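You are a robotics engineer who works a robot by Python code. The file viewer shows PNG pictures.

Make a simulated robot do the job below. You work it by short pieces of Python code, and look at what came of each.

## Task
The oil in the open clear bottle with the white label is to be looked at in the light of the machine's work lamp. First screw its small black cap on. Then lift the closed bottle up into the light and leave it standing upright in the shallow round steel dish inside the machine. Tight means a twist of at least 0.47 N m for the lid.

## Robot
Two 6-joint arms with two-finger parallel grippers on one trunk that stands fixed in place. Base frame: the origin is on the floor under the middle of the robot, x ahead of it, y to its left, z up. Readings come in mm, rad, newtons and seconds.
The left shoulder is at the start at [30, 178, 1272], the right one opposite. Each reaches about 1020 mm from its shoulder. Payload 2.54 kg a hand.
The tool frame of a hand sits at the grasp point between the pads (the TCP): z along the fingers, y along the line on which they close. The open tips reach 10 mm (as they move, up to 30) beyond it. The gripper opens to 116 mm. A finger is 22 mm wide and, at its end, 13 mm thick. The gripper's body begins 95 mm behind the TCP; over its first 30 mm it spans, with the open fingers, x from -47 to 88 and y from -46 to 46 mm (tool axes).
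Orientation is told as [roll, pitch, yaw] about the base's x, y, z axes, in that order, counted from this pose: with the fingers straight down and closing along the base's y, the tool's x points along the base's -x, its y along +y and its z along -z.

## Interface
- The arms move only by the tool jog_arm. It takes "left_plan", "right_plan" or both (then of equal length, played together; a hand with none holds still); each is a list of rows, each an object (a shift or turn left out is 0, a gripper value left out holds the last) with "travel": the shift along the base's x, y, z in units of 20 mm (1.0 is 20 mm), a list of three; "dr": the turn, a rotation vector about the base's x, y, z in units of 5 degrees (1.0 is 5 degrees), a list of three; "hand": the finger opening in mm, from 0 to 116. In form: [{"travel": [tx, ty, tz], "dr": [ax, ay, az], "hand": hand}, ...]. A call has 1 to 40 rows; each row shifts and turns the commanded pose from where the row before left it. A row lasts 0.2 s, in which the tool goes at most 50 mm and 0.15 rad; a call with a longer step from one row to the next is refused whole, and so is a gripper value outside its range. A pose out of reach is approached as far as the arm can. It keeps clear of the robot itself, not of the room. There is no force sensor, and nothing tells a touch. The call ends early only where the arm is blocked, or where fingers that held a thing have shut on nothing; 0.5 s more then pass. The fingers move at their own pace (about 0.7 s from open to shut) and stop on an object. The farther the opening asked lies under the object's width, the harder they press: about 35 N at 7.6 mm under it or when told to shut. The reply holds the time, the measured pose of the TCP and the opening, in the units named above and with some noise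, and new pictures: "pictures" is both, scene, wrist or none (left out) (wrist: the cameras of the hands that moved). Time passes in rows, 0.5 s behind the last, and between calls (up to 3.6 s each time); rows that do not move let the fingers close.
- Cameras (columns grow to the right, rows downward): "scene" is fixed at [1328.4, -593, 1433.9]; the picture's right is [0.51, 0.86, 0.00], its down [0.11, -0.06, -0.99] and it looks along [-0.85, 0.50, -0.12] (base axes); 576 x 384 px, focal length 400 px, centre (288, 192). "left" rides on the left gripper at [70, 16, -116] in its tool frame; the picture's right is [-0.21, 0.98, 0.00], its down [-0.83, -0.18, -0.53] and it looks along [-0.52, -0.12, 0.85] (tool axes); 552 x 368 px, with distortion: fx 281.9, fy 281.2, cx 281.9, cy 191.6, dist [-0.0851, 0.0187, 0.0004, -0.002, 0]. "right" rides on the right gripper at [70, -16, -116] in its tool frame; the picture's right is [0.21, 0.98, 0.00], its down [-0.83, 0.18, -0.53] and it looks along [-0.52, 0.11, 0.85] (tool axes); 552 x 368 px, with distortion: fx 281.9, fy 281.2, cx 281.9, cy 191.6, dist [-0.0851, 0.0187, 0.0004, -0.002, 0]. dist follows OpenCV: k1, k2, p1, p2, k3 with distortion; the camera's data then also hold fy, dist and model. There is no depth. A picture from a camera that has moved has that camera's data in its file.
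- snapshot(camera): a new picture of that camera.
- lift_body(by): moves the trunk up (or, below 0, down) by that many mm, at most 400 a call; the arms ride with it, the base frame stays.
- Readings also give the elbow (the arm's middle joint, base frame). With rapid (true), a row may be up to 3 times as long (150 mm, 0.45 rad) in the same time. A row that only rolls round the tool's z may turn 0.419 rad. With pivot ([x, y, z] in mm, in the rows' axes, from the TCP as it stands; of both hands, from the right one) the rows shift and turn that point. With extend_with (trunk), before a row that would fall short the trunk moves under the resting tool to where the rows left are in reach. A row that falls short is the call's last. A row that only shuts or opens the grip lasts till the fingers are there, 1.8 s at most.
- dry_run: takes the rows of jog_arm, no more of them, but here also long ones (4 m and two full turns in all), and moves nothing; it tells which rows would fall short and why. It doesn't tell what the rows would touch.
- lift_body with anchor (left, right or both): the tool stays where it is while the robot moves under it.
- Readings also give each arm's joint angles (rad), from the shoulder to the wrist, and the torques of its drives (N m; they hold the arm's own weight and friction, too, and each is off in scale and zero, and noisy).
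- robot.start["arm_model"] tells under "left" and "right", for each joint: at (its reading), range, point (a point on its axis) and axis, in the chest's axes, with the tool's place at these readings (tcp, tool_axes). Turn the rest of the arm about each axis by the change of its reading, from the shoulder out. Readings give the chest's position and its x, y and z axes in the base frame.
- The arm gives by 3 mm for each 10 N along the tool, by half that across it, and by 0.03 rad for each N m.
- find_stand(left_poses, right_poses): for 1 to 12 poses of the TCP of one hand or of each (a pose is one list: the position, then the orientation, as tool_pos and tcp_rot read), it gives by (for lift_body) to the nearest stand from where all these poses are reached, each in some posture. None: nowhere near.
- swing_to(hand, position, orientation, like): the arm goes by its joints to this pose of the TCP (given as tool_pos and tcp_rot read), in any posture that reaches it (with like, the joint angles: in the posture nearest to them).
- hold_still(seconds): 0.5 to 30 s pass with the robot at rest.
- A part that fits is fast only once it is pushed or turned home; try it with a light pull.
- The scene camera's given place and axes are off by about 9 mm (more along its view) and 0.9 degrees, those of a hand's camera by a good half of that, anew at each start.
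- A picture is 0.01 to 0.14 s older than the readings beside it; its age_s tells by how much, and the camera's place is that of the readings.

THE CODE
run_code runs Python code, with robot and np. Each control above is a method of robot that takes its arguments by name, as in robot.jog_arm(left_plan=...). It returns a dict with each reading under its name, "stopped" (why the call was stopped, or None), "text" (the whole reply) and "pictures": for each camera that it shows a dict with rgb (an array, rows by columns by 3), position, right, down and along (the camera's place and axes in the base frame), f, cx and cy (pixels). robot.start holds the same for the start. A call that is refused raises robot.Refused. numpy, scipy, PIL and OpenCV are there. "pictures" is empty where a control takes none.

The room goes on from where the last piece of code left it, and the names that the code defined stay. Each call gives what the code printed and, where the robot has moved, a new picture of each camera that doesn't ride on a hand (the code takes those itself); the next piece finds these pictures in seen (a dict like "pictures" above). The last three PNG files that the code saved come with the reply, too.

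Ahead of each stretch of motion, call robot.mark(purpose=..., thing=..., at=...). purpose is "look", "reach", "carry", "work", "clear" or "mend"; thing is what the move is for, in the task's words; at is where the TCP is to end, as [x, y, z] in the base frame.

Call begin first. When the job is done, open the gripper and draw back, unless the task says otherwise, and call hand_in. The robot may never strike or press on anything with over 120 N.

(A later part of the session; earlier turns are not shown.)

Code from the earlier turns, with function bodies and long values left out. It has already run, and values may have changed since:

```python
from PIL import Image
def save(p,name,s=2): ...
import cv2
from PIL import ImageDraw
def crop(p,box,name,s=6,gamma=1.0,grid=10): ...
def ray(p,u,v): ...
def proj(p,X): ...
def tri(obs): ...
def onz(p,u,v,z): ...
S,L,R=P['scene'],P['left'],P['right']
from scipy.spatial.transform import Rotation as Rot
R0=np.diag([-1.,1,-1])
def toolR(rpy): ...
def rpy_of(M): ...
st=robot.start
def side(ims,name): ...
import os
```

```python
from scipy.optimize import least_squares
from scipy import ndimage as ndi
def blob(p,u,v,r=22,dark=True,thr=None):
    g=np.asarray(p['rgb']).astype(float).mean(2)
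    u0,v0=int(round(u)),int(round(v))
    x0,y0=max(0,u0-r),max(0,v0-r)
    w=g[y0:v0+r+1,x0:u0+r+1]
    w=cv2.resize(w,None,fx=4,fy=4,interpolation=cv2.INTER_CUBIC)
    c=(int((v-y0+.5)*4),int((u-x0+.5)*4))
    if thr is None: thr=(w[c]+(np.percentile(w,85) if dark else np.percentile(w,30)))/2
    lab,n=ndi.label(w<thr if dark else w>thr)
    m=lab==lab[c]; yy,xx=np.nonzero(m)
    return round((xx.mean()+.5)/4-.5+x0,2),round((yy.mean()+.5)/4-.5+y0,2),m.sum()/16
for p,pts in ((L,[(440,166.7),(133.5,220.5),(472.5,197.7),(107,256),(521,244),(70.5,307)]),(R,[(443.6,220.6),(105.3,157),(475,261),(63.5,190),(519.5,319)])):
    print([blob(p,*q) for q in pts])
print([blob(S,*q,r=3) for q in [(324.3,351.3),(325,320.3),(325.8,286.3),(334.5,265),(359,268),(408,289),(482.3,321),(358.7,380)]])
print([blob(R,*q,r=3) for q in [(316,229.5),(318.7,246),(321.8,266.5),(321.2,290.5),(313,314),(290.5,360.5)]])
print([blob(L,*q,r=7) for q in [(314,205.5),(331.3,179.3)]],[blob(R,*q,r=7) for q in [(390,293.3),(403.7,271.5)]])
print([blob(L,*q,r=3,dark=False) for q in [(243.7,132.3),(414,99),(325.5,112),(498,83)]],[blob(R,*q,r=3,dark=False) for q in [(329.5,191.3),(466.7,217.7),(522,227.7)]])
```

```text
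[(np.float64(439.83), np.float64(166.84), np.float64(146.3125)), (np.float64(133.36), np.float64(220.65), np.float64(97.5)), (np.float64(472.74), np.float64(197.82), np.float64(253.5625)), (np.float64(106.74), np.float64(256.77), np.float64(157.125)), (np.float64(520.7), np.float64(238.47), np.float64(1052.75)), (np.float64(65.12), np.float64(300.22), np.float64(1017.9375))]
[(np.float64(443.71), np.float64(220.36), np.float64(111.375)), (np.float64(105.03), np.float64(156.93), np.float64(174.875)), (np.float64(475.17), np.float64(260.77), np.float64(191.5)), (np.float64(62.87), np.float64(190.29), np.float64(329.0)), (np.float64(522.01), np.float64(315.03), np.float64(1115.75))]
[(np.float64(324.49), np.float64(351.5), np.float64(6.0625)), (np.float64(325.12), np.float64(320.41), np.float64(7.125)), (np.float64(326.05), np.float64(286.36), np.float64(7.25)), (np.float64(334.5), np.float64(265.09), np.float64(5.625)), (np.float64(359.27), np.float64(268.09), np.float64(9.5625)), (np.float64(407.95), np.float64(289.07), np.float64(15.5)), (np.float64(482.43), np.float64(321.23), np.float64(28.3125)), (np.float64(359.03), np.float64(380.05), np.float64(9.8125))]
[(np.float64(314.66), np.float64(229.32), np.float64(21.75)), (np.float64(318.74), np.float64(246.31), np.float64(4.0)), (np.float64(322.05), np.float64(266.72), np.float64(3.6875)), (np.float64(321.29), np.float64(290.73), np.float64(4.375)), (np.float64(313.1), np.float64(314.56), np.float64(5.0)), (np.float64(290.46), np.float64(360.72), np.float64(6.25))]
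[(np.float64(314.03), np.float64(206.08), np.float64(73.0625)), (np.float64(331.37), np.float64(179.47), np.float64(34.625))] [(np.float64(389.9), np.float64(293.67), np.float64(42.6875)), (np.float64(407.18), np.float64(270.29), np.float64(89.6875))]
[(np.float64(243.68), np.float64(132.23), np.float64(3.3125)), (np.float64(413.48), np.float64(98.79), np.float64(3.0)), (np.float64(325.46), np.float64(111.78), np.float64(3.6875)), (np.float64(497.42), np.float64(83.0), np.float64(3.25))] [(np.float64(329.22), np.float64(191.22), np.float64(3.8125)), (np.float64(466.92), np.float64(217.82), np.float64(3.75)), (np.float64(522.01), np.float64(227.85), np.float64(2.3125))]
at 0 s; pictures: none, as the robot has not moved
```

```python
PIC={'S0':dict(S,cam='scene'),'L0':dict(L,cam='left'),'R0':dict(R,cam='right')}
def orth(r,d,a):
    U,_,Vt=np.linalg.svd(np.stack([r,d,a],1)); return U@Vt
# nominal mounts in tool frame
mR=orth([0.2143,0.9767,0],[-0.8257,0.1815,-0.5338],[-0.5217,0.1137,0.8456])
mL=orth([-0.2143,0.9767,0],[-0.8257,-0.1815,-0.5338],[-0.5217,-0.1137,0.8456])
TC={'left':dict(L,cam='left',position=np.array([70,15.5,-116.2]),right=mL[:,0],down=mL[:,1],along=mL[:,2]),
    'right':dict(R,cam='right',position=np.array([70,-15.5,-116.2]),right=mR[:,0],down=mR[:,1],along=mR[:,2])}
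COR={c:np.zeros(6) for c in ('scene','left','right')}
def cor(p,C=None,extra=None):
    c=(C or COR)[p['cam']]
    if extra is not None: c=c+extra
    M=orth(p['right'],p['down'],p['along'])
    q=dict(p); q['position']=np.array(p['position'],float)+M@c[:3]
    M=M@Rot.from_rotvec(c[3:]).as_matrix(); q['right'],q['down'],q['along']=M.T
    return q
OBS={
'cap':{'S0':(300,367.2),'L0':(221.3,161),'R0':(303.5,212.5)},
'b1':{'S0':(324.5,351.5),'R0':(316,229.7)},
'b2':{'S0':(325.1,320.4),'R0':(318.74,246.3)},
'b3':{'S0':(326.05,286.36),'R0':(322.05,266.7)},
'b4':{'S0':(334.5,265.1),'R0':(321.3,290.7)},
'b5':{'S0':(359.3,268.1),'R0':(313.1,314.56)},
'b7':{'S0':(482.4,321.2),'R0':(290.46,360.7)},
'h1':{'L0':(314.03,206.08),'R0':(389.9,293.67)},
'h2':{'L0':(331.37,179.47),'R0':(403.7,271.5)},
'w1':{'L0':(243.68,132.23),'R0':(329.22,191.22)},
'w2':{'L0':(413.48,98.79),'R0':(466.92,217.82)},
'w3':{'L0':(497.42,83),'R0':(522,227.85)},
'tc':{'L0':(150.8,160.5),'R0':(234.3,185.5)},
'j1':{'L0':(349.7,253.7),'R0':(421.3,351),'S0':(444,208.5)},
'j2':{'L0':(381.7,268.3),'R0':(432,364),'S0':(485.5,210)},
'j3':{'L0':(344.5,282),'S0':(475,215)},
'e3':{'L0':(423.5,261.5),'R0':(446.5,359),'S0':(543.7,233.5)},
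'e2':{'L0':(301.5,280.5),'S0':(456,252)},
'ring':{'S0':(245.3,312),'R0':(228.5,285)},
'redscrew':{'S0':(436.3,374.3),'R0':(284.2,325)},
'redcorner':{'S0':(428,354.3),'R0':(286.5,327.5)},
}
FING={'t+':([11,58,10],[(391.3,149.3),(175.8,190),(396.5,186.5),(162.7,139.5)],1.0),
't-':([-11,58,10],[(391.5,185.5),(190,220.5),(380.3,219),(163,180.3)],1.0),
'd1':([10,68,-15],[(439.83,166.84),(133.36,220.65),(443.71,220.36),(105.03,156.93)],50),
'd2':([10,68,-40],[(472.74,197.82),(106.74,256.77),(475.17,260.77),(62.87,190.29)],50)}
KNOWN=[('S0',(350.7,97),[490.1,84.1,1542.5]),('S0',(196.7,113.5),[332.3,-284.2,1492.4])]
def BA(verbose=True):
    global COR,PT,EX
    names=[n for n in OBS if len(OBS[n])>1]; pn=[k for k in PIC if PIC[k]['cam']!='scene']
    x0=np.concatenate([COR['scene'],COR['left'],COR['right']]+[np.zeros(6*len(pn))]+[tri([(cor(PIC[k]),*uv) for k,uv in OBS[n].items()])[0] for n in names]+[np.array(FING[n][0],float) for n in FING])
    def unpack(x):
        C={'scene':x[:6],'left':x[6:12],'right':x[12:18]}
        ex={k:x[18+6*i:24+6*i] for i,k in enumerate(pn)}
        o=18+6*len(pn)
        pts=x[o:].reshape(-1,3)
        return C,ex,dict(zip(names,pts)),dict(zip(FING,pts[len(names):]))
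    def f(x,rep=False):
        C,ex,pts,fp=unpack(x); r=[]
        r+=list(C['scene']/np.array([6,6,10,.011,.011,.011]))
        for h in('left','right'): r+=list(C[h]/np.array([3.5,3.5,5,.006,.006,.006]))
        for k in ex: r+=list(ex[k]/np.array([.4,.4,.4,.0012,.0012,.0012]))
        Q={k:cor(PIC[k],C,ex.get(k)) for k in PIC}
        for k in PIC:
            ns=[n for n in names if k in OBS[n]]
            if not ns: continue
            e=proj(Q[k],[pts[n] for n in ns])-np.array([OBS[n][k] for n in ns]); r+=list(e.ravel()/0.5)
            if rep:
                for n,ee in zip(ns,e):
                    if np.linalg.norm(ee)>0.9: print(' res',n,k,ee.round(1))
        for k,uv,X in KNOWN:
            e=proj(Q[k],X)[0]-uv; r+=list(e/0.7)
            if rep: print(' known',e.round(1))
        T={h:cor(TC[h],C) for h in TC}
        for n,(X0,uv,sg) in FING.items():
            X=fp[n]; r+=list((X-X0)/sg)
            e=np.concatenate([proj(T[h],[X,X*[1,-1,1]]) for h in('left','right')])-np.array(uv)
            r+=list(e.ravel()/(0.7 if sg<2 else 0.3))
            if rep: print(' fing',n,X.round(1),e.round(1).ravel())
        return np.array(r)
    s=least_squares(f,x0,loss='soft_l1',f_scale=2,x_scale='jac')
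    COR,EX,PT,fp=unpack(s.x); f(s.x,verbose)
    cov=np.linalg.pinv(s.jac.T@s.jac); sd=np.sqrt(np.diag(cov))
    if verbose:
        for i,c in enumerate(COR): print(c,COR[c][:3].round(1),np.degrees(COR[c][3:]).round(2),'sd',sd[6*i:6*i+3].round(1),np.degrees(sd[6*i+3:6*i+6]).round(2))
        o=18+6*len(pn)
        for i,n in enumerate(PT): print(n,PT[n].round(1),sd[o+3*i:o+3*i+3].round(1))
BA()
def Q(k): return cor(PIC[k],None,EX.get(k))
```

```text
known [-0.2 -0.1]
 known [-1.1  0.2]
 fing t+ [10.8 58.2 10.1] [-0.3  0.2  0.  -0.4  0.4 -0.2 -0.1  0.4]
 fing t- [-10.8  58.1   9.8] [-0.   0.2  0.5 -0.3 -0.1  0.5 -0.4 -0.5]
 fing d1 [ 12.1  70.6 -16.4] [ 0.1 -0.1  0.1  0.   0.1  0.   0.1  0. ]
 fing d2 [ 12.   71.3 -40.4] [-0.1 -0.  -0.1  0.1 -0.1 -0.1 -0.   0. ]
scene [  4.8   4.3 -10.5] [-0.51 -0.51 -0.61] sd [3.6 4.4 4.5] [0.24 0.21 0.2 ]
left [ 0.2 -4.1 -7.7] [ 0.16 -0.36 -0.48] sd [0.7 0.9 1.7] [0.22 0.21 0.06]
right [ 0.7 -2.4  4.7] [-0.01  0.03 -0.07] sd [0.5 0.8 1.5] [0.2  0.17 0.05]
cap [ 707.2 -196.7  978.4] [2.9 2.  2.8]
b1 [ 732.8 -156.4 1013.4] [2.9 2.  2.7]
b2 [ 732.9 -156.3 1078.7] [2.8 1.9 2.5]
b3 [ 732.9 -155.8 1148.3] [2.6 1.7 2.3]
b4 [ 758.1 -155.8 1198.2] [2.6 1.7 2.2]
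b5 [ 828.8 -156.  1213.1] [2.8 1.7 2.3]
b7 [1058.4 -155.3 1212.5] [3.6 2.2 2.9]
h1 [ 773.5   33.1 1167.5] [3. 2. 3.]
h2 [ 749.6   82.7 1107.5] [3.2 2.3 3.5]
w1 [ 660.7 -127.1  915.4] [3.5 2.3 4.7]
w2 [659.8 344.4 916.5] [3.8 4.4 5.8]
w3 [659.7 576.1 911.3] [4.2 7.1 7.2]
tc [ 668.7 -397.5  966. ] [3.7 2.3 4.8]
j1 [ 803.9   84.2 1294.1] [2.4 1.7 2.1]
j2 [ 856.2  142.6 1294.6] [2.6 2.  2.3]
j3 [ 883.2   68.9 1294.4] [2.8 2.  2.3]
e3 [ 915.6  247.5 1245.9] [2.8 2.5 2.6]
e2 [ 916.9  -23.1 1245.4] [3.1 2.1 2.4]
ring [ 815.8 -363.4 1173.5] [3.3 1.8 2.5]
redscrew [1017.8 -182.3 1128.8] [3.6 2.2 2.9]
redcorner [1000.5 -179.4 1147.2] [3.5 2.2 2.8]
at 0 s; pictures: none, as the robot has not moved
```

```python
s,l,r_=Q('S0'),Q('L0'),Q('R0')
def circ(c,rad,n=60):
    a=np.linspace(0,2*np.pi,n); return np.array(c,float)+rad*np.stack([np.cos(a),np.sin(a),0*a],1)
def over(p,box,curves,name,sc=7,gamma=0.7,grid=10):
    im=crop(p,box,name,sc,gamma,grid); d=ImageDraw.Draw(im)
    for i,c in enumerate(curves):
        uv=(proj(p,c)-np.array(box[:2])+.5)*sc
        for q in uv: d.ellipse([q[0]-1,q[1]-1,q[0]+1,q[1]+1],fill=[(255,0,0),(0,255,0),(0,160,255),(255,0,255)][i%4])
    im.save(name); return im
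B=np.array([815.8,-363.4])
cs=[circ([*B,1173.5],19),circ([*B,1189],16),circ([*B,1089],38),circ([*B,962],38),circ([707.2,-196.7,978.4],18),circ([707.2,-196.7,962],18)]
print('dish',tri([(s,399.5,242.5),(l,260,275.5),(r_,331,344)]))
cd=[circ([866,-101,1258],73),circ([866,-101,1227],66)]
side([over(s,(210,285,320,384),cs,'a.png'),over(r_,(210,195,320,300),cs,'a.png')],'a.png')
side([over(s,(345,220,455,290),cd,'b.png'),over(l,(215,235,305,305),cd,'b.png')],'b.png')
def az(p,u,v):
    o,d=ray(p,u,v); return o[:2].round(1),round(np.degrees(np.arctan2(d[1],d[0])),1)
print('scene right door edge',az(s,158,50),az(s,166,350),'inner',az(s,108,50),az(s,122,350))
print('scene left door edge',az(s,434,120),az(s,428,225),'handle',az(s,410,110))
print('spindle tip',ray(s,535,55))
crop(R,(0,0,290,368),'c.png',3,0.5,grid=20)
```

```text
dish (array([ 866.8, -105. , 1260.1]), [1.3, 1.6, 0.4])
scene right door edge (array([1340.2, -594.4]), np.float64(167.6)) (array([1340.2, -594.4]), np.float64(167.8)) inner (array([1340.2, -594.4]), np.float64(173.6)) (array([1340.2, -594.4]), np.float64(173.7))
scene left door edge (array([1340.2, -594.4]), np.float64(130.3)) (array([1340.2, -594.4]), np.float64(130.3)) handle (array([1340.2, -594.4]), np.float64(133.4))
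spindle tip (array([1340.20998866, -594.44230964, 1430.95541958]), array([-0.48198398,  0.85849803,  0.17513591]))
at 0 s; pictures: a.png, b.png, c.png
```

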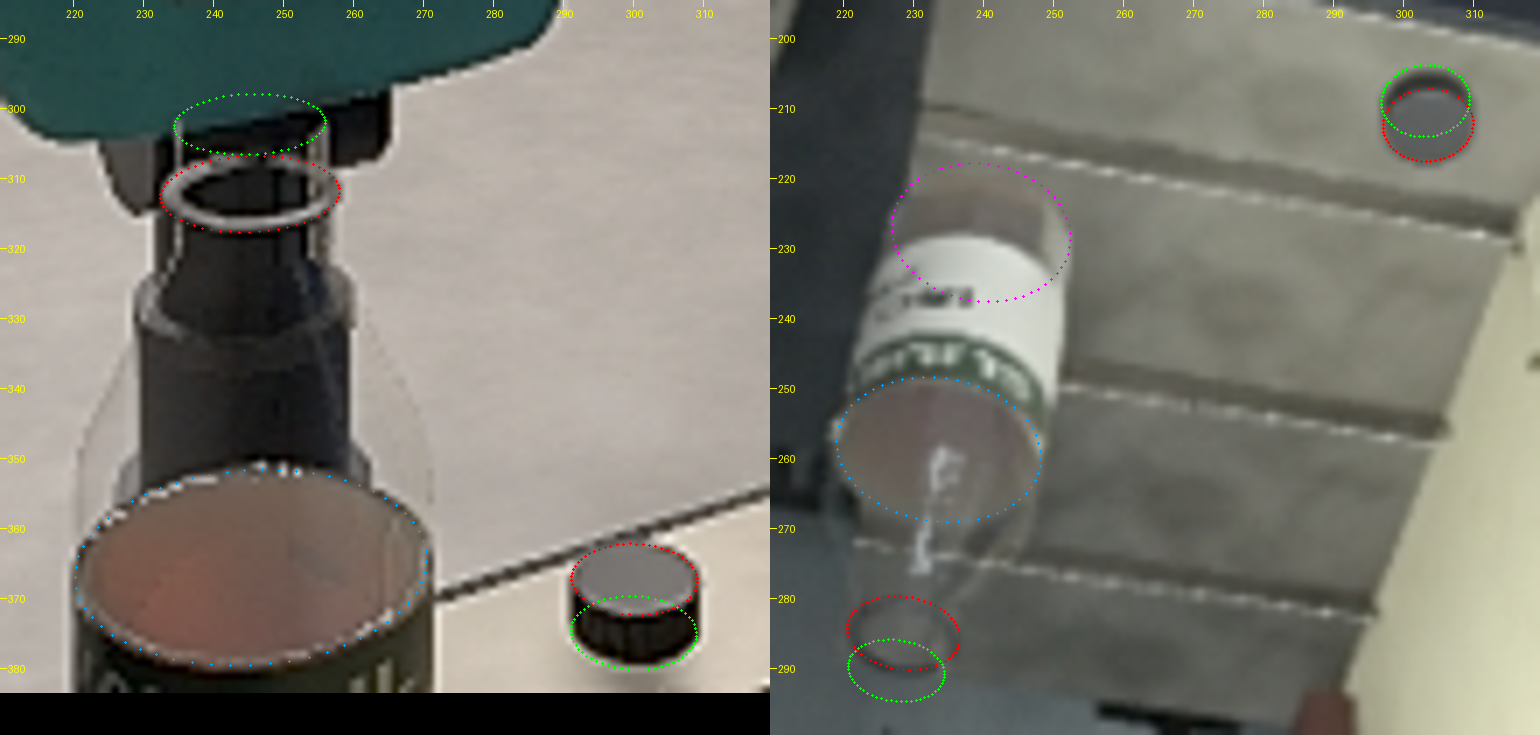

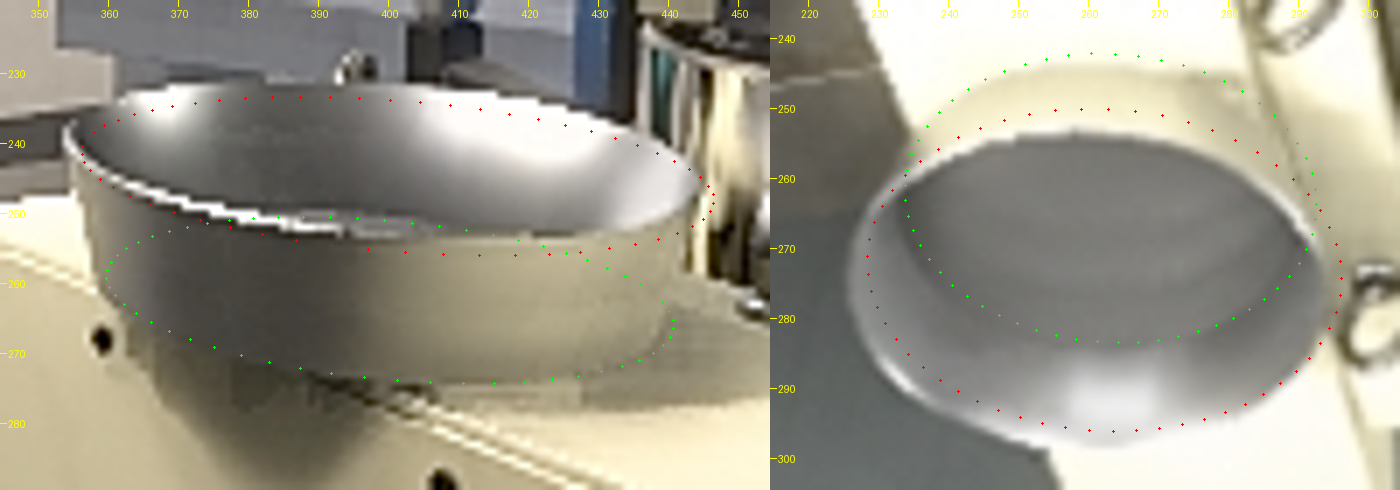

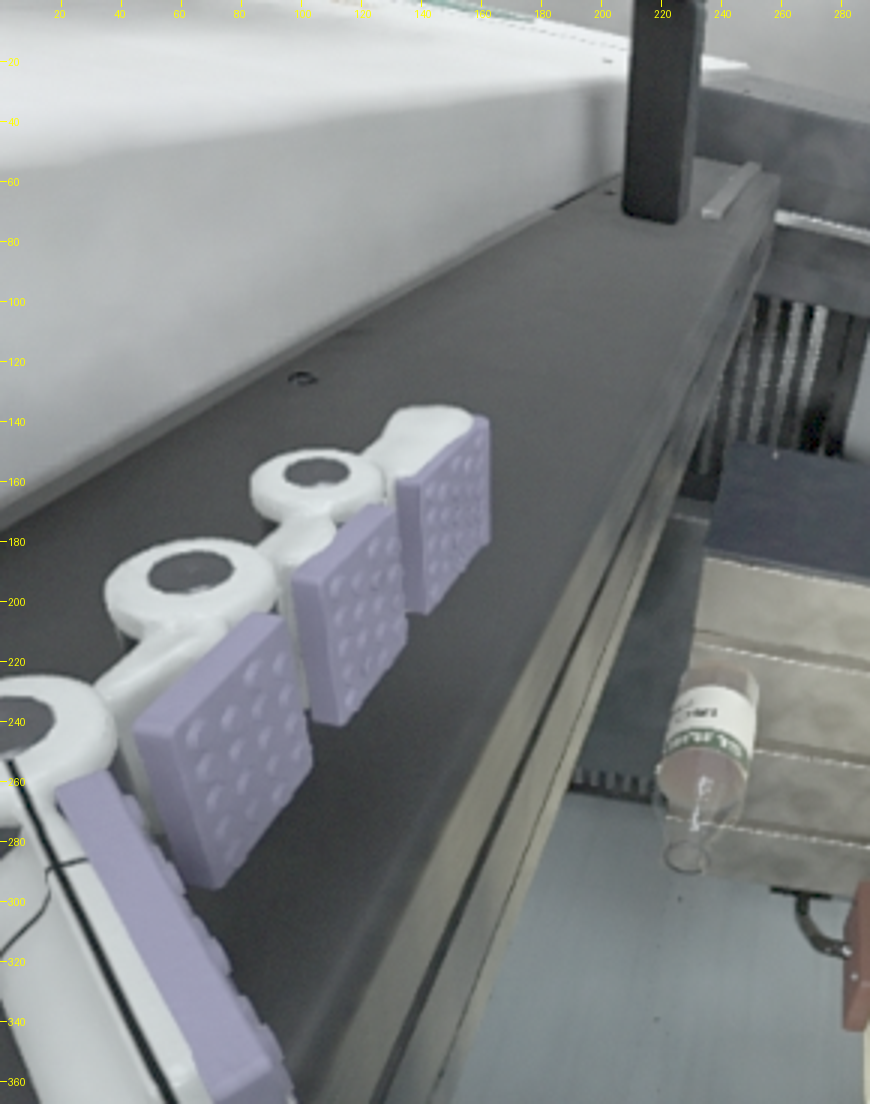

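```python
print('R door front edge',az(r_,100,365),az(r_,195,180),az(r_,258,60),'inner edge',az(r_,152,365),az(r_,228,150))
print('L door',az(l,0,92),az(l,140,45),az(l,0,108),az(l,150,58),az(l,0,135),az(l,130,80),az(l,0,150),az(l,135,88))
print('door bottom corner',tri([(r_,259,59),(l,144,45)]))
print('handle base',tri([(r_,229,72),(l,66,57)]),tri([(r_,207,71),(l,38,62)]))
def isect(a,b):
    (o1,a1),(o2,a2)=a,b
    d1=np.array([np.cos(np.radians(a1)),np.sin(np.radians(a1))]);d2=np.array([np.cos(np.radians(a2)),np.sin(np.radians(a2))])
    t=np.linalg.solve(np.stack([d1,-d2],1),o2-o1); return (o1+t[0]*d1).round(0)
print(isect(az(s,166,350),az(r_,100,365)),isect(az(s,166,350),az(r_,152,365)))
crop(L,(0,0,200,190),'a.png',5,0.5,grid=20)
crop(L,(400,0,552,130),'b.png',6,0.4,grid=20)
crop(R,(420,40,552,220),'c.png',6,0.4,grid=20)
```

```text
R door front edge (array([ 262.3, -356.8]), np.float64(-19.7)) (array([ 262.3, -356.8]), np.float64(-19.5)) (array([ 262.3, -356.8]), np.float64(-21.3)) inner edge (array([ 262.3, -356.8]), np.float64(-11.6)) (array([ 262.3, -356.8]), np.float64(-12.8))
L door (array([413.2,  43.2]), np.float64(-91.4)) (array([413.2,  43.2]), np.float64(-94.6)) (array([413.2,  43.2]), np.float64(-88.7)) (array([413.2,  43.2]), np.float64(-89.1)) (array([413.2,  43.2]), np.float64(-84.3)) (array([413.2,  43.2]), np.float64(-84.2)) (array([413.2,  43.2]), np.float64(-82.0)) (array([413.2,  43.2]), np.float64(-81.2))
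door bottom corner (array([ 379.1, -401.1,  709.9]), [0.9, 0.9])
handle base (array([ 371.4, -437.8, 1027.9]), [2.1, 2.1]) (array([ 368.5, -470.5, 1072.7]), [3.0, 3.0])
[ 294. -368.] [-154. -271.]
at 0 s; pictures: a.png, b.png, c.png
```

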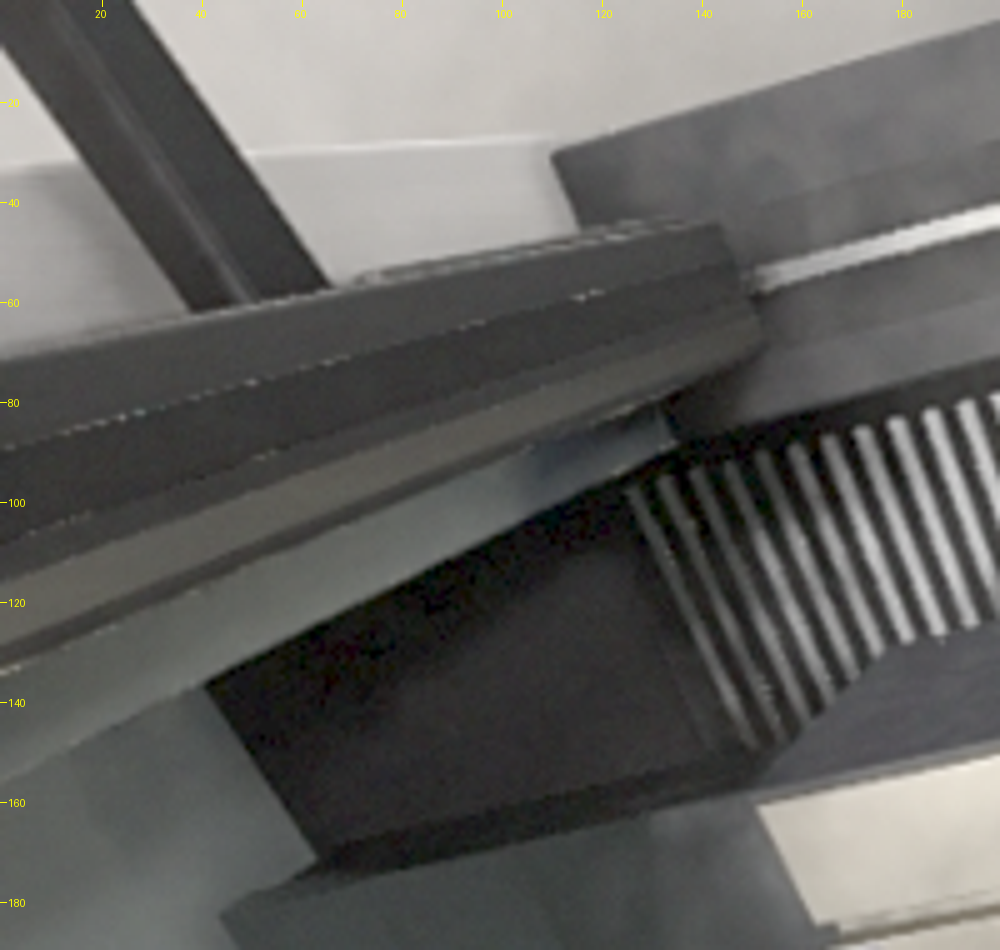

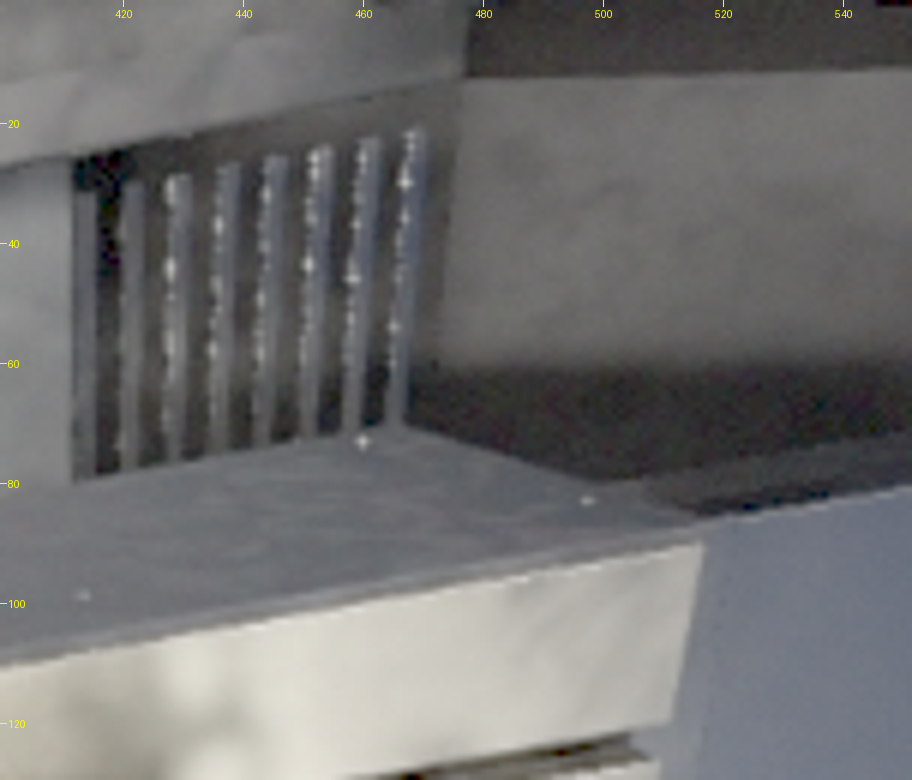

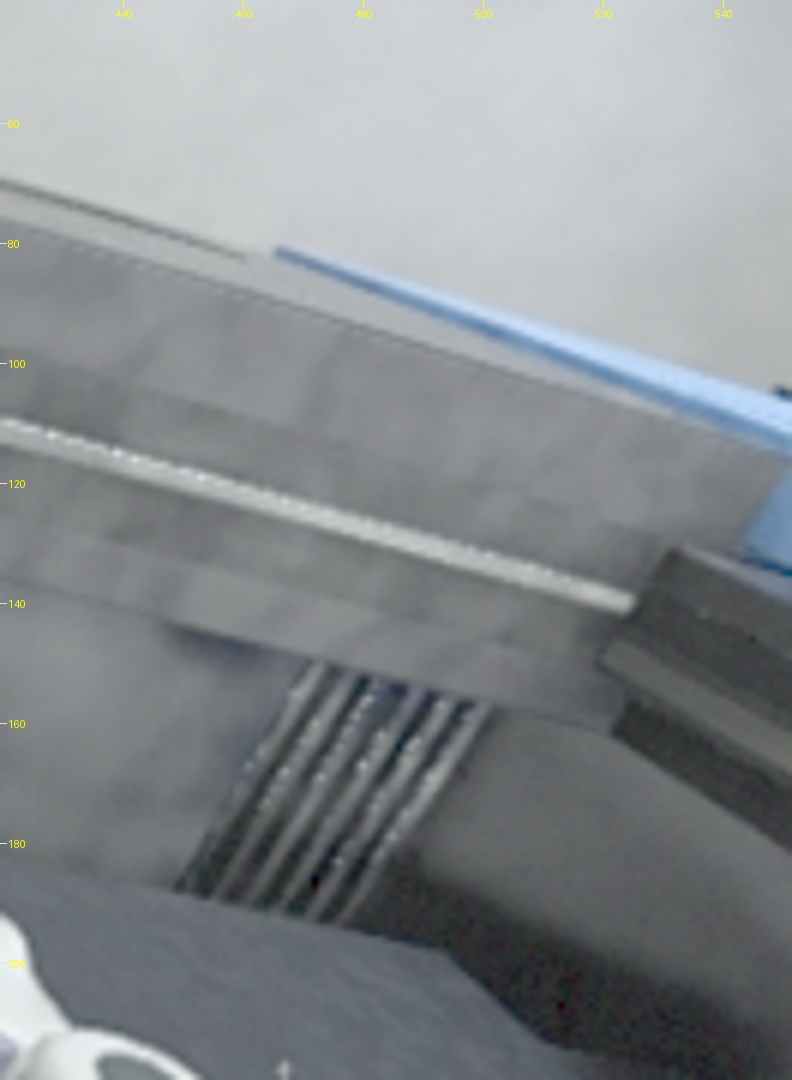

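```python
print(az(s,321.5,350),az(s,323,285),az(l,236.3,165),az(l,226,197),az(r_,318.5,222.5),az(r_,325.5,270))
print(isect(az(s,322,330),az(l,236.3,165)),isect(az(l,236.3,165),az(r_,318.5,222.5)))
print('front face foot',onz(l,250,161.8,963),onz(l,274,157,963),onz(r_,340,224.7,963))
print('slots',[onz(r_,275,v,963) for v in (193.5,218,222,250,253.5,277,280)])
print('table right edge',[onz(r_,*q,963) for q in ((234.3,186),(231,210),(221.5,272))])
def Rcap(psi,t): return Rot.from_euler('z',psi,degrees=True).as_matrix()@Rot.from_euler('y',-t,degrees=True).as_matrix()@R0
print(Rcap(80,12).round(2))
print('in place top-down', robot.find_stand(right_poses=[[816,-363,1205,0,0,0]])['text'])
print(robot.find_stand(right_poses=[[707,-200,992,*rpy_of(Rcap(80,12))],[710,-290,1260,*rpy_of(Rcap(80,12))],[710,-290,1205,*rpy_of(Rcap(-170,12))]],left_poses=[[812,-360,1070,*rpy_of(Rcap(-34.5,20))],[706,-288,1070,*rpy_of(Rcap(-34.5,20))],[863,-104,1400,*rpy_of(Rcap(-19,20))]])['text'])
t=np.array(st['left_tool_pos']);M=toolR(st['left_tcp_rot'])
def rect(x0,x1,y0,y1,z):
    a=np.linspace(0,1,15)[:,None]; c=np.array([[x0,y0,z],[x1,y0,z],[x1,y1,z],[x0,y1,z],[x0,y0,z]],float)
    return np.concatenate([c[i]*(1-a)+c[i+1]*a for i in range(4)])
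over(s,(280,0,380,105),[t+rect(-47,88,-46,46,-95)@M.T,t+rect(-28,28,-40,40,-110)@M.T,t+rect(-28,28,-40,40,-165)@M.T,t+circ([0,0,-200],35)@M.T],'a.png',9,0.5)
```

```text
(array([1340.2, -594.4]), np.float64(144.7)) (array([1340.2, -594.4]), np.float64(144.6)) (array([413.2,  43.2]), np.float64(-32.8)) (array([413.2,  43.2]), np.float64(-32.8)) (array([ 262.3, -356.8]), np.float64(24.2)) (array([ 262.3, -356.8]), np.float64(23.9))
[ 733. -163.] [ 717. -153.]
front face foot [ 732.9 -123.3  963. ] [732.4 -54.3 963. ] [738.5 -75.4 963. ]
slots [array([ 672.6, -285.7,  963. ]), array([ 755.3, -268.5,  963. ]), array([ 769.8, -265.5,  963. ]), array([ 879.9, -242.6,  963. ]), array([ 894.9, -239.5,  963. ]), array([1003.7, -216.9,  963. ]), array([1018.7, -213.7,  963. ])]
table right edge [array([ 672.8, -397.7,  963. ]), array([ 754.5, -396.7,  963. ]), array([1019.4, -397.4,  963. ])]
[[-0.17 -0.98  0.04]
 [-0.96  0.17  0.2 ]
 [-0.21  0.   -0.98]]
in place top-down by: None
by: None
at 0 s; pictures: scene, a.png
```

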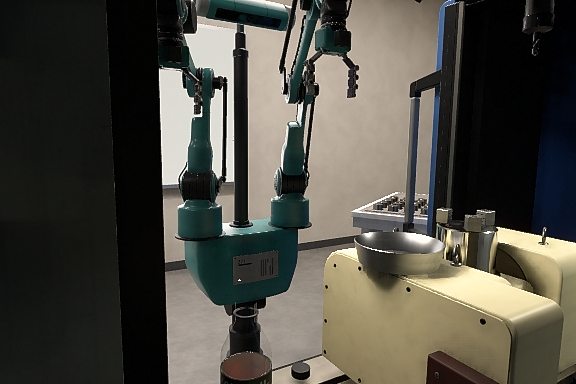

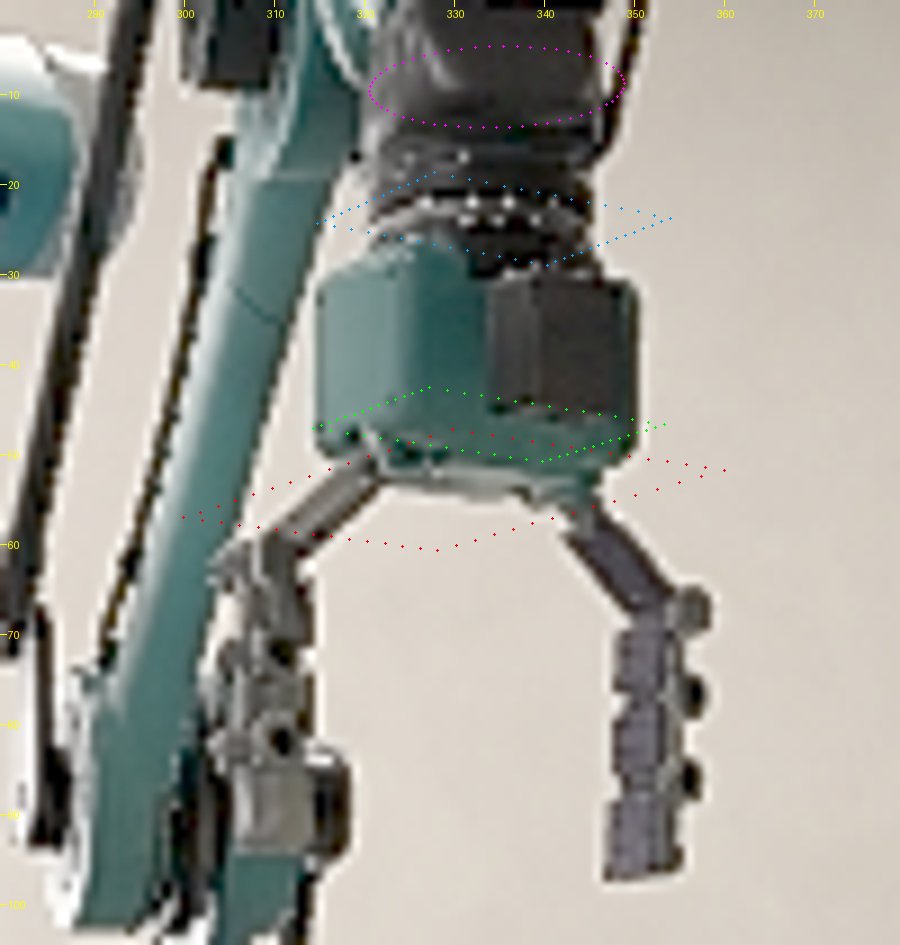

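```python
def ik(h,p,M,dz=0):
    sh=np.array([30.6,177.7 if h=='left' else -178.5,1271+dz])
    w=np.array(p)-M[:,2]*245; d=w-sh; a=np.arctan2(d[1],d[0]); rr=np.hypot(*d[:2])-100; D=np.hypot(rr,d[2])
    c=(353.6**2+D*D-326.4**2)/(2*353.6*D)
    if c>1: return 'far %.0f'%D
    e=np.arctan2(d[2],rr)+np.arccos(c); el=np.array([np.cos(e),np.sin(e)])*353.6
    q4=np.arctan2(rr-el[0],d[2]-el[1])
    Ml=Rot.from_euler('z',-a).as_matrix()@M
    z=Ml[:,2]; q6=np.arccos(z[0]); q5=np.arctan2(z[1],-z[2])
    M2=(Rot.from_euler('x',q5).as_matrix()@Rot.from_euler('y',q6-np.pi/2).as_matrix()).T@Ml@R0.T
    q7=np.arctan2(M2[1,0],M2[0,0])
    sg=1 if h=='left' else -1
    return np.round([sg*a,np.pi/2-e,q4,-sg*q5,q6,sg*q7],2),round(D)
tests=[('right',[707,-200,992],Rcap(80,12)),('right',[710,-290,1260],Rcap(80,12)),('right',[710,-290,1205],Rcap(-170,12)),('right',[710,-290,1205],Rcap(0,0)),
('left',[812,-360,1070],Rcap(-34.5,70)),('left',[706,-288,1070],Rcap(-34.5,70)),('left',[863,-104,1400],Rcap(-19,70))]
for h,p,M in tests:
    print(h,p,ik(h,p,M),robot.find_stand(**{h+'_poses':[[*p,*rpy_of(M)]]})['text'])
```

```text
right [707, -200, 992] (array([ 0.11,  1.1 ,  2.24,  0.21,  1.56, -1.5 ]), 573) by: 0.0
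right [710, -290, 1260] (array([ 0.24,  0.84,  1.59,  0.21,  1.58, -1.63]), 633) by: 200.0
right [710, -290, 1205] (array([ 0.14,  1.07,  1.56, -0.07,  1.77,  2.82]), 660) by: 200.0
right [710, -290, 1205] (array([ 0.16,  0.85,  1.74,  0.  ,  1.57, -0.16]), 615) by: 100.0
left [812, -360, 1070] (array([-0.6 ,  1.39,  2.16, -0.  ,  0.35,  0.  ]), 629) by: -100.0
left [706, -288, 1070] (array([-0.6 ,  1.11,  2.58, -0.01,  0.35,  0.01]), 504) by: 0.0
left [863, -104, 1400] (array([-0.32,  0.7 ,  1.75,  0.02,  0.35, -0.02]), 588) by: 200.0
at 0 s; pictures: scene
```

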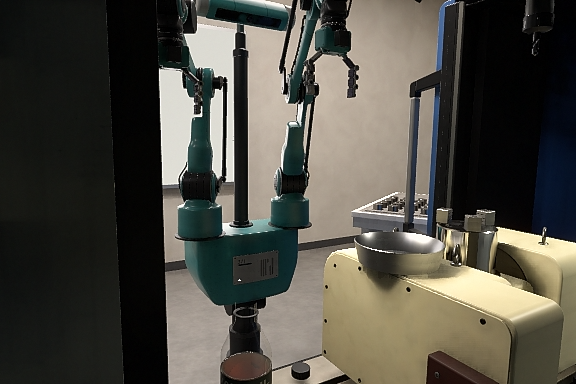

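```python
CMD={h:[np.array(st[h+'_tool_pos'],float),toolR(st[h+'_tcp_rot'])] for h in('left','right')}
def rows_from(h,poses,start=None):
    p,M=start or CMD[h]; out=[]
    for q in poses:
        row={'travel':[float(v) for v in (np.array(q[0])-p)/20],'dr':[float(v) for v in np.degrees(Rot.from_matrix(q[1]@M.T).as_rotvec())/5]}
        if len(q)>2 and q[2] is not None: row['hand']=float(q[2])
        out.append(row); p,M=np.array(q[0],float),q[1]
    return out
for h,p,M in tests:
    print(h,p,robot.dry_run(**{h+'_plan':rows_from(h,[(p,M)])})['text'],'\n')
```

```text
right [707, -200, 992] every row is in reach 

right [710, -290, 1260] every row is in reach 

right [710, -290, 1205] every row is in reach 

right [710, -290, 1205] every row is in reach 

left [812, -360, 1070] every row is in reach 

left [706, -288, 1070] every row is in reach 

left [863, -104, 1400] every row is in reach
at 0 s; pictures: scene
```

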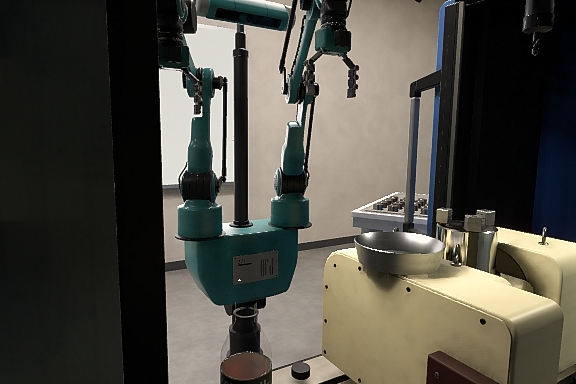

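```python
from math import comb
def bez(Pts,t):
    n=len(Pts)-1; return sum(comb(n,i)*(1-t)**(n-i)*t**i*np.array(Pts[i],float) for i in range(n+1))
def ease(n,a=0.25,b=0.25):
    t=(np.arange(n*20)+.5)/(n*20); v=np.minimum(1,np.minimum(t/a if a else 1,(1-t)/b if b else 1))*np.ones_like(t)
    s_=np.cumsum(v); return (s_/s_[-1])[19::20]
def path(Pts,Rf,n,hand=None,a=0.25,b=0.25):
    ts=np.linspace(0,1,300); X=np.array([bez(Pts,t) for t in ts]); Ls=np.r_[0,np.cumsum(np.linalg.norm(np.diff(X,axis=0),axis=1))]
    out=[]
    for u in ease(n,a,b):
        t=np.interp(u*Ls[-1],Ls,ts) if Ls[-1]>1e-6 else u
        out.append((bez(Pts,t),Rf(u),hand(u) if callable(hand) else hand))
    return out
def slerp(A,B):
    w=Rot.from_matrix(B@A.T).as_rotvec(); return lambda u: Rot.from_rotvec(w*u).as_matrix()@A
def boxpts(x,y,z,n=5): return np.array(np.meshgrid(np.linspace(*x,n),np.linspace(*y,n),np.linspace(*z,n))).reshape(3,-1).T
def hull(w):
    return np.concatenate([boxpts((-47,88),(-46,46),(-160,-95),9),boxpts((-40,40),(-40,40),(-285,-160)),boxpts((-13,13),(w/2,w/2+24),(-70,0)),boxpts((-13,13),(-w/2-24,-w/2),(-70,0)),boxpts((-11,11),(w/2,w/2+13),(0,28)),boxpts((-11,11),(-w/2-13,-w/2),(0,28))])
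def dbox(X,lo,hi): return np.linalg.norm(np.maximum(0,np.maximum(np.array(lo)-X,X-np.array(hi))),axis=1).min()
def clear(poses,w0=116):
    res={'door':[],'block':[],'bottle':[],'table':[],'dish':[]}; w=w0
    for p,M,hd in poses:
        X=p+hull(w)@M.T
        if hd is not None: w=hd
        res['door'].append(min(dbox(X,(378,-900,0),(465,-398,2500)),dbox(X,(270,-480,1000),(380,-437,1700))))
        res['block'].append(dbox(X,(718,-157,900),(1110,300,1228)))
        res['bottle'].append(dbox(X,(B[0]-38,B[1]-38,960),(B[0]+38,B[1]+38,1192)))
        res['table'].append(dbox(X,(600,-400,0),(1100,600,963)))
        res['dish'].append(dbox(X,(794,-178,1227),(940,-32,1261)))
    return {k:round(min(v),1) for k,v in res.items()}
def steps(rows): return round(max(np.linalg.norm(r['travel'])*20 for r in rows),1),round(max(np.radians(np.linalg.norm(r['dr'])*5) for r in rows),3)
LOG=[]
def go(left=None,right=None,pictures=None,**kw):
    a={}
    if left: a['left_plan']=rows_from('left',left)
    if right: a['right_plan']=rows_from('right',right)
    if pictures: a['pictures']=pictures
    res=robot.jog_arm(**a,**kw)
    for h,ps in(('left',left),('right',right)):
        if ps: CMD[h]=[np.array(ps[-1][0],float),ps[-1][1]]
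    LOG.append(res); return res
def show(res,hs=('left','right')):
    print('t',res['time_s'],'stopped',res['stopped'],'chest',res['chest position'])
    for h in hs:
        print(h,res[h+'_tool_pos'],'err',(np.array(res[h+'_tool_pos'])-CMD[h][0]).round(1),'roterr',Rot.from_matrix(toolR(res[h+'_tcp_rot'])@CMD[h][1].T).as_rotvec().round(4),'w',res[h+'_gripper_width'],'\n  q',res[h+'_joint angles'],'tau',res[h+'_joint torques'])
Mg=Rcap(100,9); CAP=np.array([707.2,-196.7,978.4])
hov=CAP-Mg[:,2]*85
ps=path([CMD['right'][0],[400,-190,1495],[690,-260,1360],hov],lambda u:Rcap(100*np.clip((u-0.1)/0.75,0,1),9*np.clip(u/0.7,0,1)),24,hand=56)
print(hov,clear([(p,M,116 if i<5 else 56) for i,(p,M,_) in enumerate(ps)]),steps(rows_from('right',ps)),robot.dry_run(right_plan=rows_from('right',ps))['text'])
print([clear([q],116 if i<6 else 56)['door'] for i,q in enumerate(ps[:10])])
print(clear([(CAP-Mg[:,2]*17,Mg,56)],56))
```

```text
[ 709.50898758 -209.79491929 1062.35350895] {'door': np.float64(12.6), 'block': np.float64(13.7), 'bottle': np.float64(16.0), 'table': np.float64(70.0), 'dish': np.float64(43.0)} (np.float64(36.3), np.float64(0.13)) every row is in reach
[np.float64(12.6), np.float64(20.6), np.float64(19.3), np.float64(14.7), np.float64(30.5), np.float64(45.1), np.float64(72.8), np.float64(67.9), np.float64(64.1), np.float64(60.3)]
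{'door': np.float64(231.2), 'block': np.float64(3.3), 'bottle': np.float64(24.4), 'table': np.float64(2.8), 'dish': np.float64(49.1)}
at 0 s; pictures: scene
```

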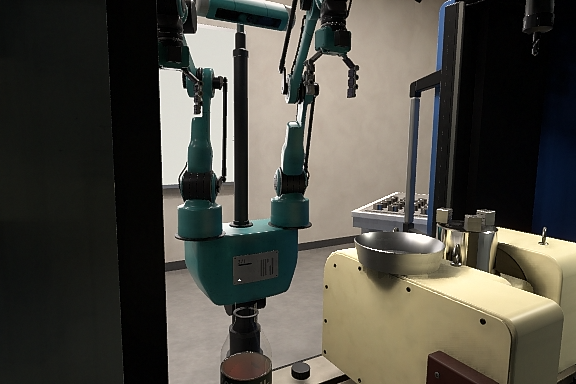

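```python
PSI,TILT=95,10
Mg=Rcap(PSI,TILT); hov=CAP-Mg[:,2]*80
ps=path([CMD['right'][0],[355,-180,1497],[670,-250,1370],hov],lambda u:Rcap(PSI*np.clip((u-0.1)/0.75,0,1),TILT*np.clip(u/0.7,0,1)),24,hand=56)
print(clear([(p,M,116 if i<5 else 56) for i,(p,M,_) in enumerate(ps)]),steps(rows_from('right',ps)))
print([clear([q],116 if i<6 else 56)['door'] for i,q in enumerate(ps[:10])])
robot.mark(purpose='reach',thing='small black cap',at=[float(v) for v in CAP-Mg[:,2]*17])
res=go(right=ps,pictures='both'); show(res)
def grab(cam,key,n=3):
    ps_=[robot.snapshot(camera=cam)['pictures'][cam] for _ in range(n)]
    p=dict(ps_[-1],cam=cam); p['rgb']=np.mean([q['rgb'] for q in ps_],0).round().astype(np.uint8)
    for k in('position','right','down','along'): p[k]=np.mean([q[k] for q in ps_],0)
    PIC[key]=p; return p
grab('right','R1'); crop(PIC['R1'],(0,0,552,368),'a.png',2,0.8,grid=20)
print(robot.snapshot(camera='right')['text'])
```

```text
{'door': np.float64(12.8), 'block': np.float64(19.9), 'bottle': np.float64(15.1), 'table': np.float64(64.7), 'dish': np.float64(42.8)} (np.float64(36.7), np.float64(0.124))
[np.float64(12.8), np.float64(21.8), np.float64(25.7), np.float64(24.5), np.float64(38.7), np.float64(54.4), np.float64(87.2), np.float64(78.4), np.float64(74.2), np.float64(69.0)]
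t 6.0 stopped None chest [4.4, -0.5, 1271.7]
left [490.0, 26.4, 1552.6] err [-0.1  0.3  0.1] roterr [0. 0. 0.] w 116.1 
  q [-0.323, 0.346, 0.0, 0.923, -0.002, 1.569, 0.323] tau [1.8, -19.11, -0.12, -14.22, 0.18, -0.09, -0.27]
right [706.0, -211.0, 1060.2] err [-2.4 -0.5  3. ] roterr [ 0.0022  0.0032 -0.0005] w 55.7 
  q [0.11, 0.993, 0.0, 2.084, 0.173, 1.604, -1.763] tau [-1.48, -42.83, 0.17, -16.03, 0.25, 0.0, 0.2]
taken
at 6 s; pictures: scene, a.png
```

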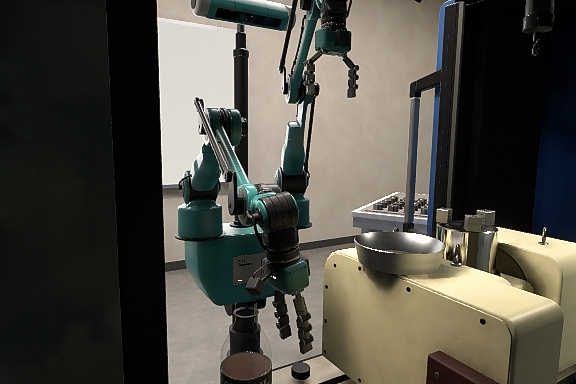

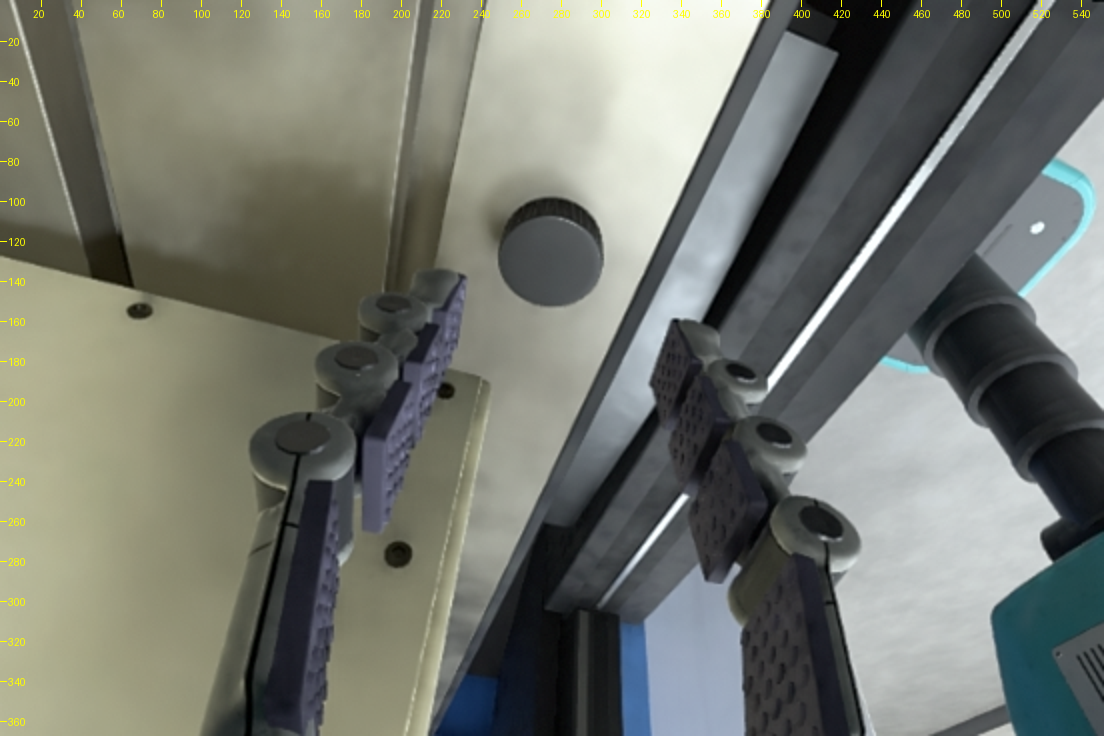

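```python
R1=PIC['R1']; grab('scene','S1'); grab('left','L1')
def tcp_of(p):
    T=TC[p['cam']]; M=orth(p['right'],p['down'],p['along'])@orth(T['right'],T['down'],T['along']).T
    return np.array(p['position'])-M@T['position'],M
print(tcp_of(dict(res['pictures']['right'],cam='right'))[0],tcp_of(R1)[0],CMD['right'][0])
print([blob(R1,*q,r=10) for q in [(222.5,194.5),(198.5,276),(69.5,155)]])
print(proj(cor(R1),[PT['b1'],PT['b2'],PT['cap']]))
over(cor(R1),(170,85,400,240),[circ(CAP,18),circ(CAP-[0,0,15.5],18)],'a.png',6,0.7)
crop(PIC['S1'],(230,230,380,384),'b.png',6,0.6)
crop(PIC['L1'],(100,60,300,230),'c.png',5,0.7)
```

```text
[ 707.81530424 -209.59835426 1058.3042323 ] [ 707.81530424 -209.59835426 1058.3042323 ] [ 708.41075487 -210.53899151 1057.18462024]
[(np.float64(222.4), np.float64(195.0), np.float64(63.8125)), (np.float64(198.56), np.float64(276.73), np.float64(150.8125)), (np.float64(69.61), np.float64(154.96), np.float64(87.5625))]
[[226.5158267  194.80567301]
 [204.38142457 278.57590362]
 [280.61887075 130.6914114 ]]
at 6 s; pictures: a.png, b.png, c.png
```

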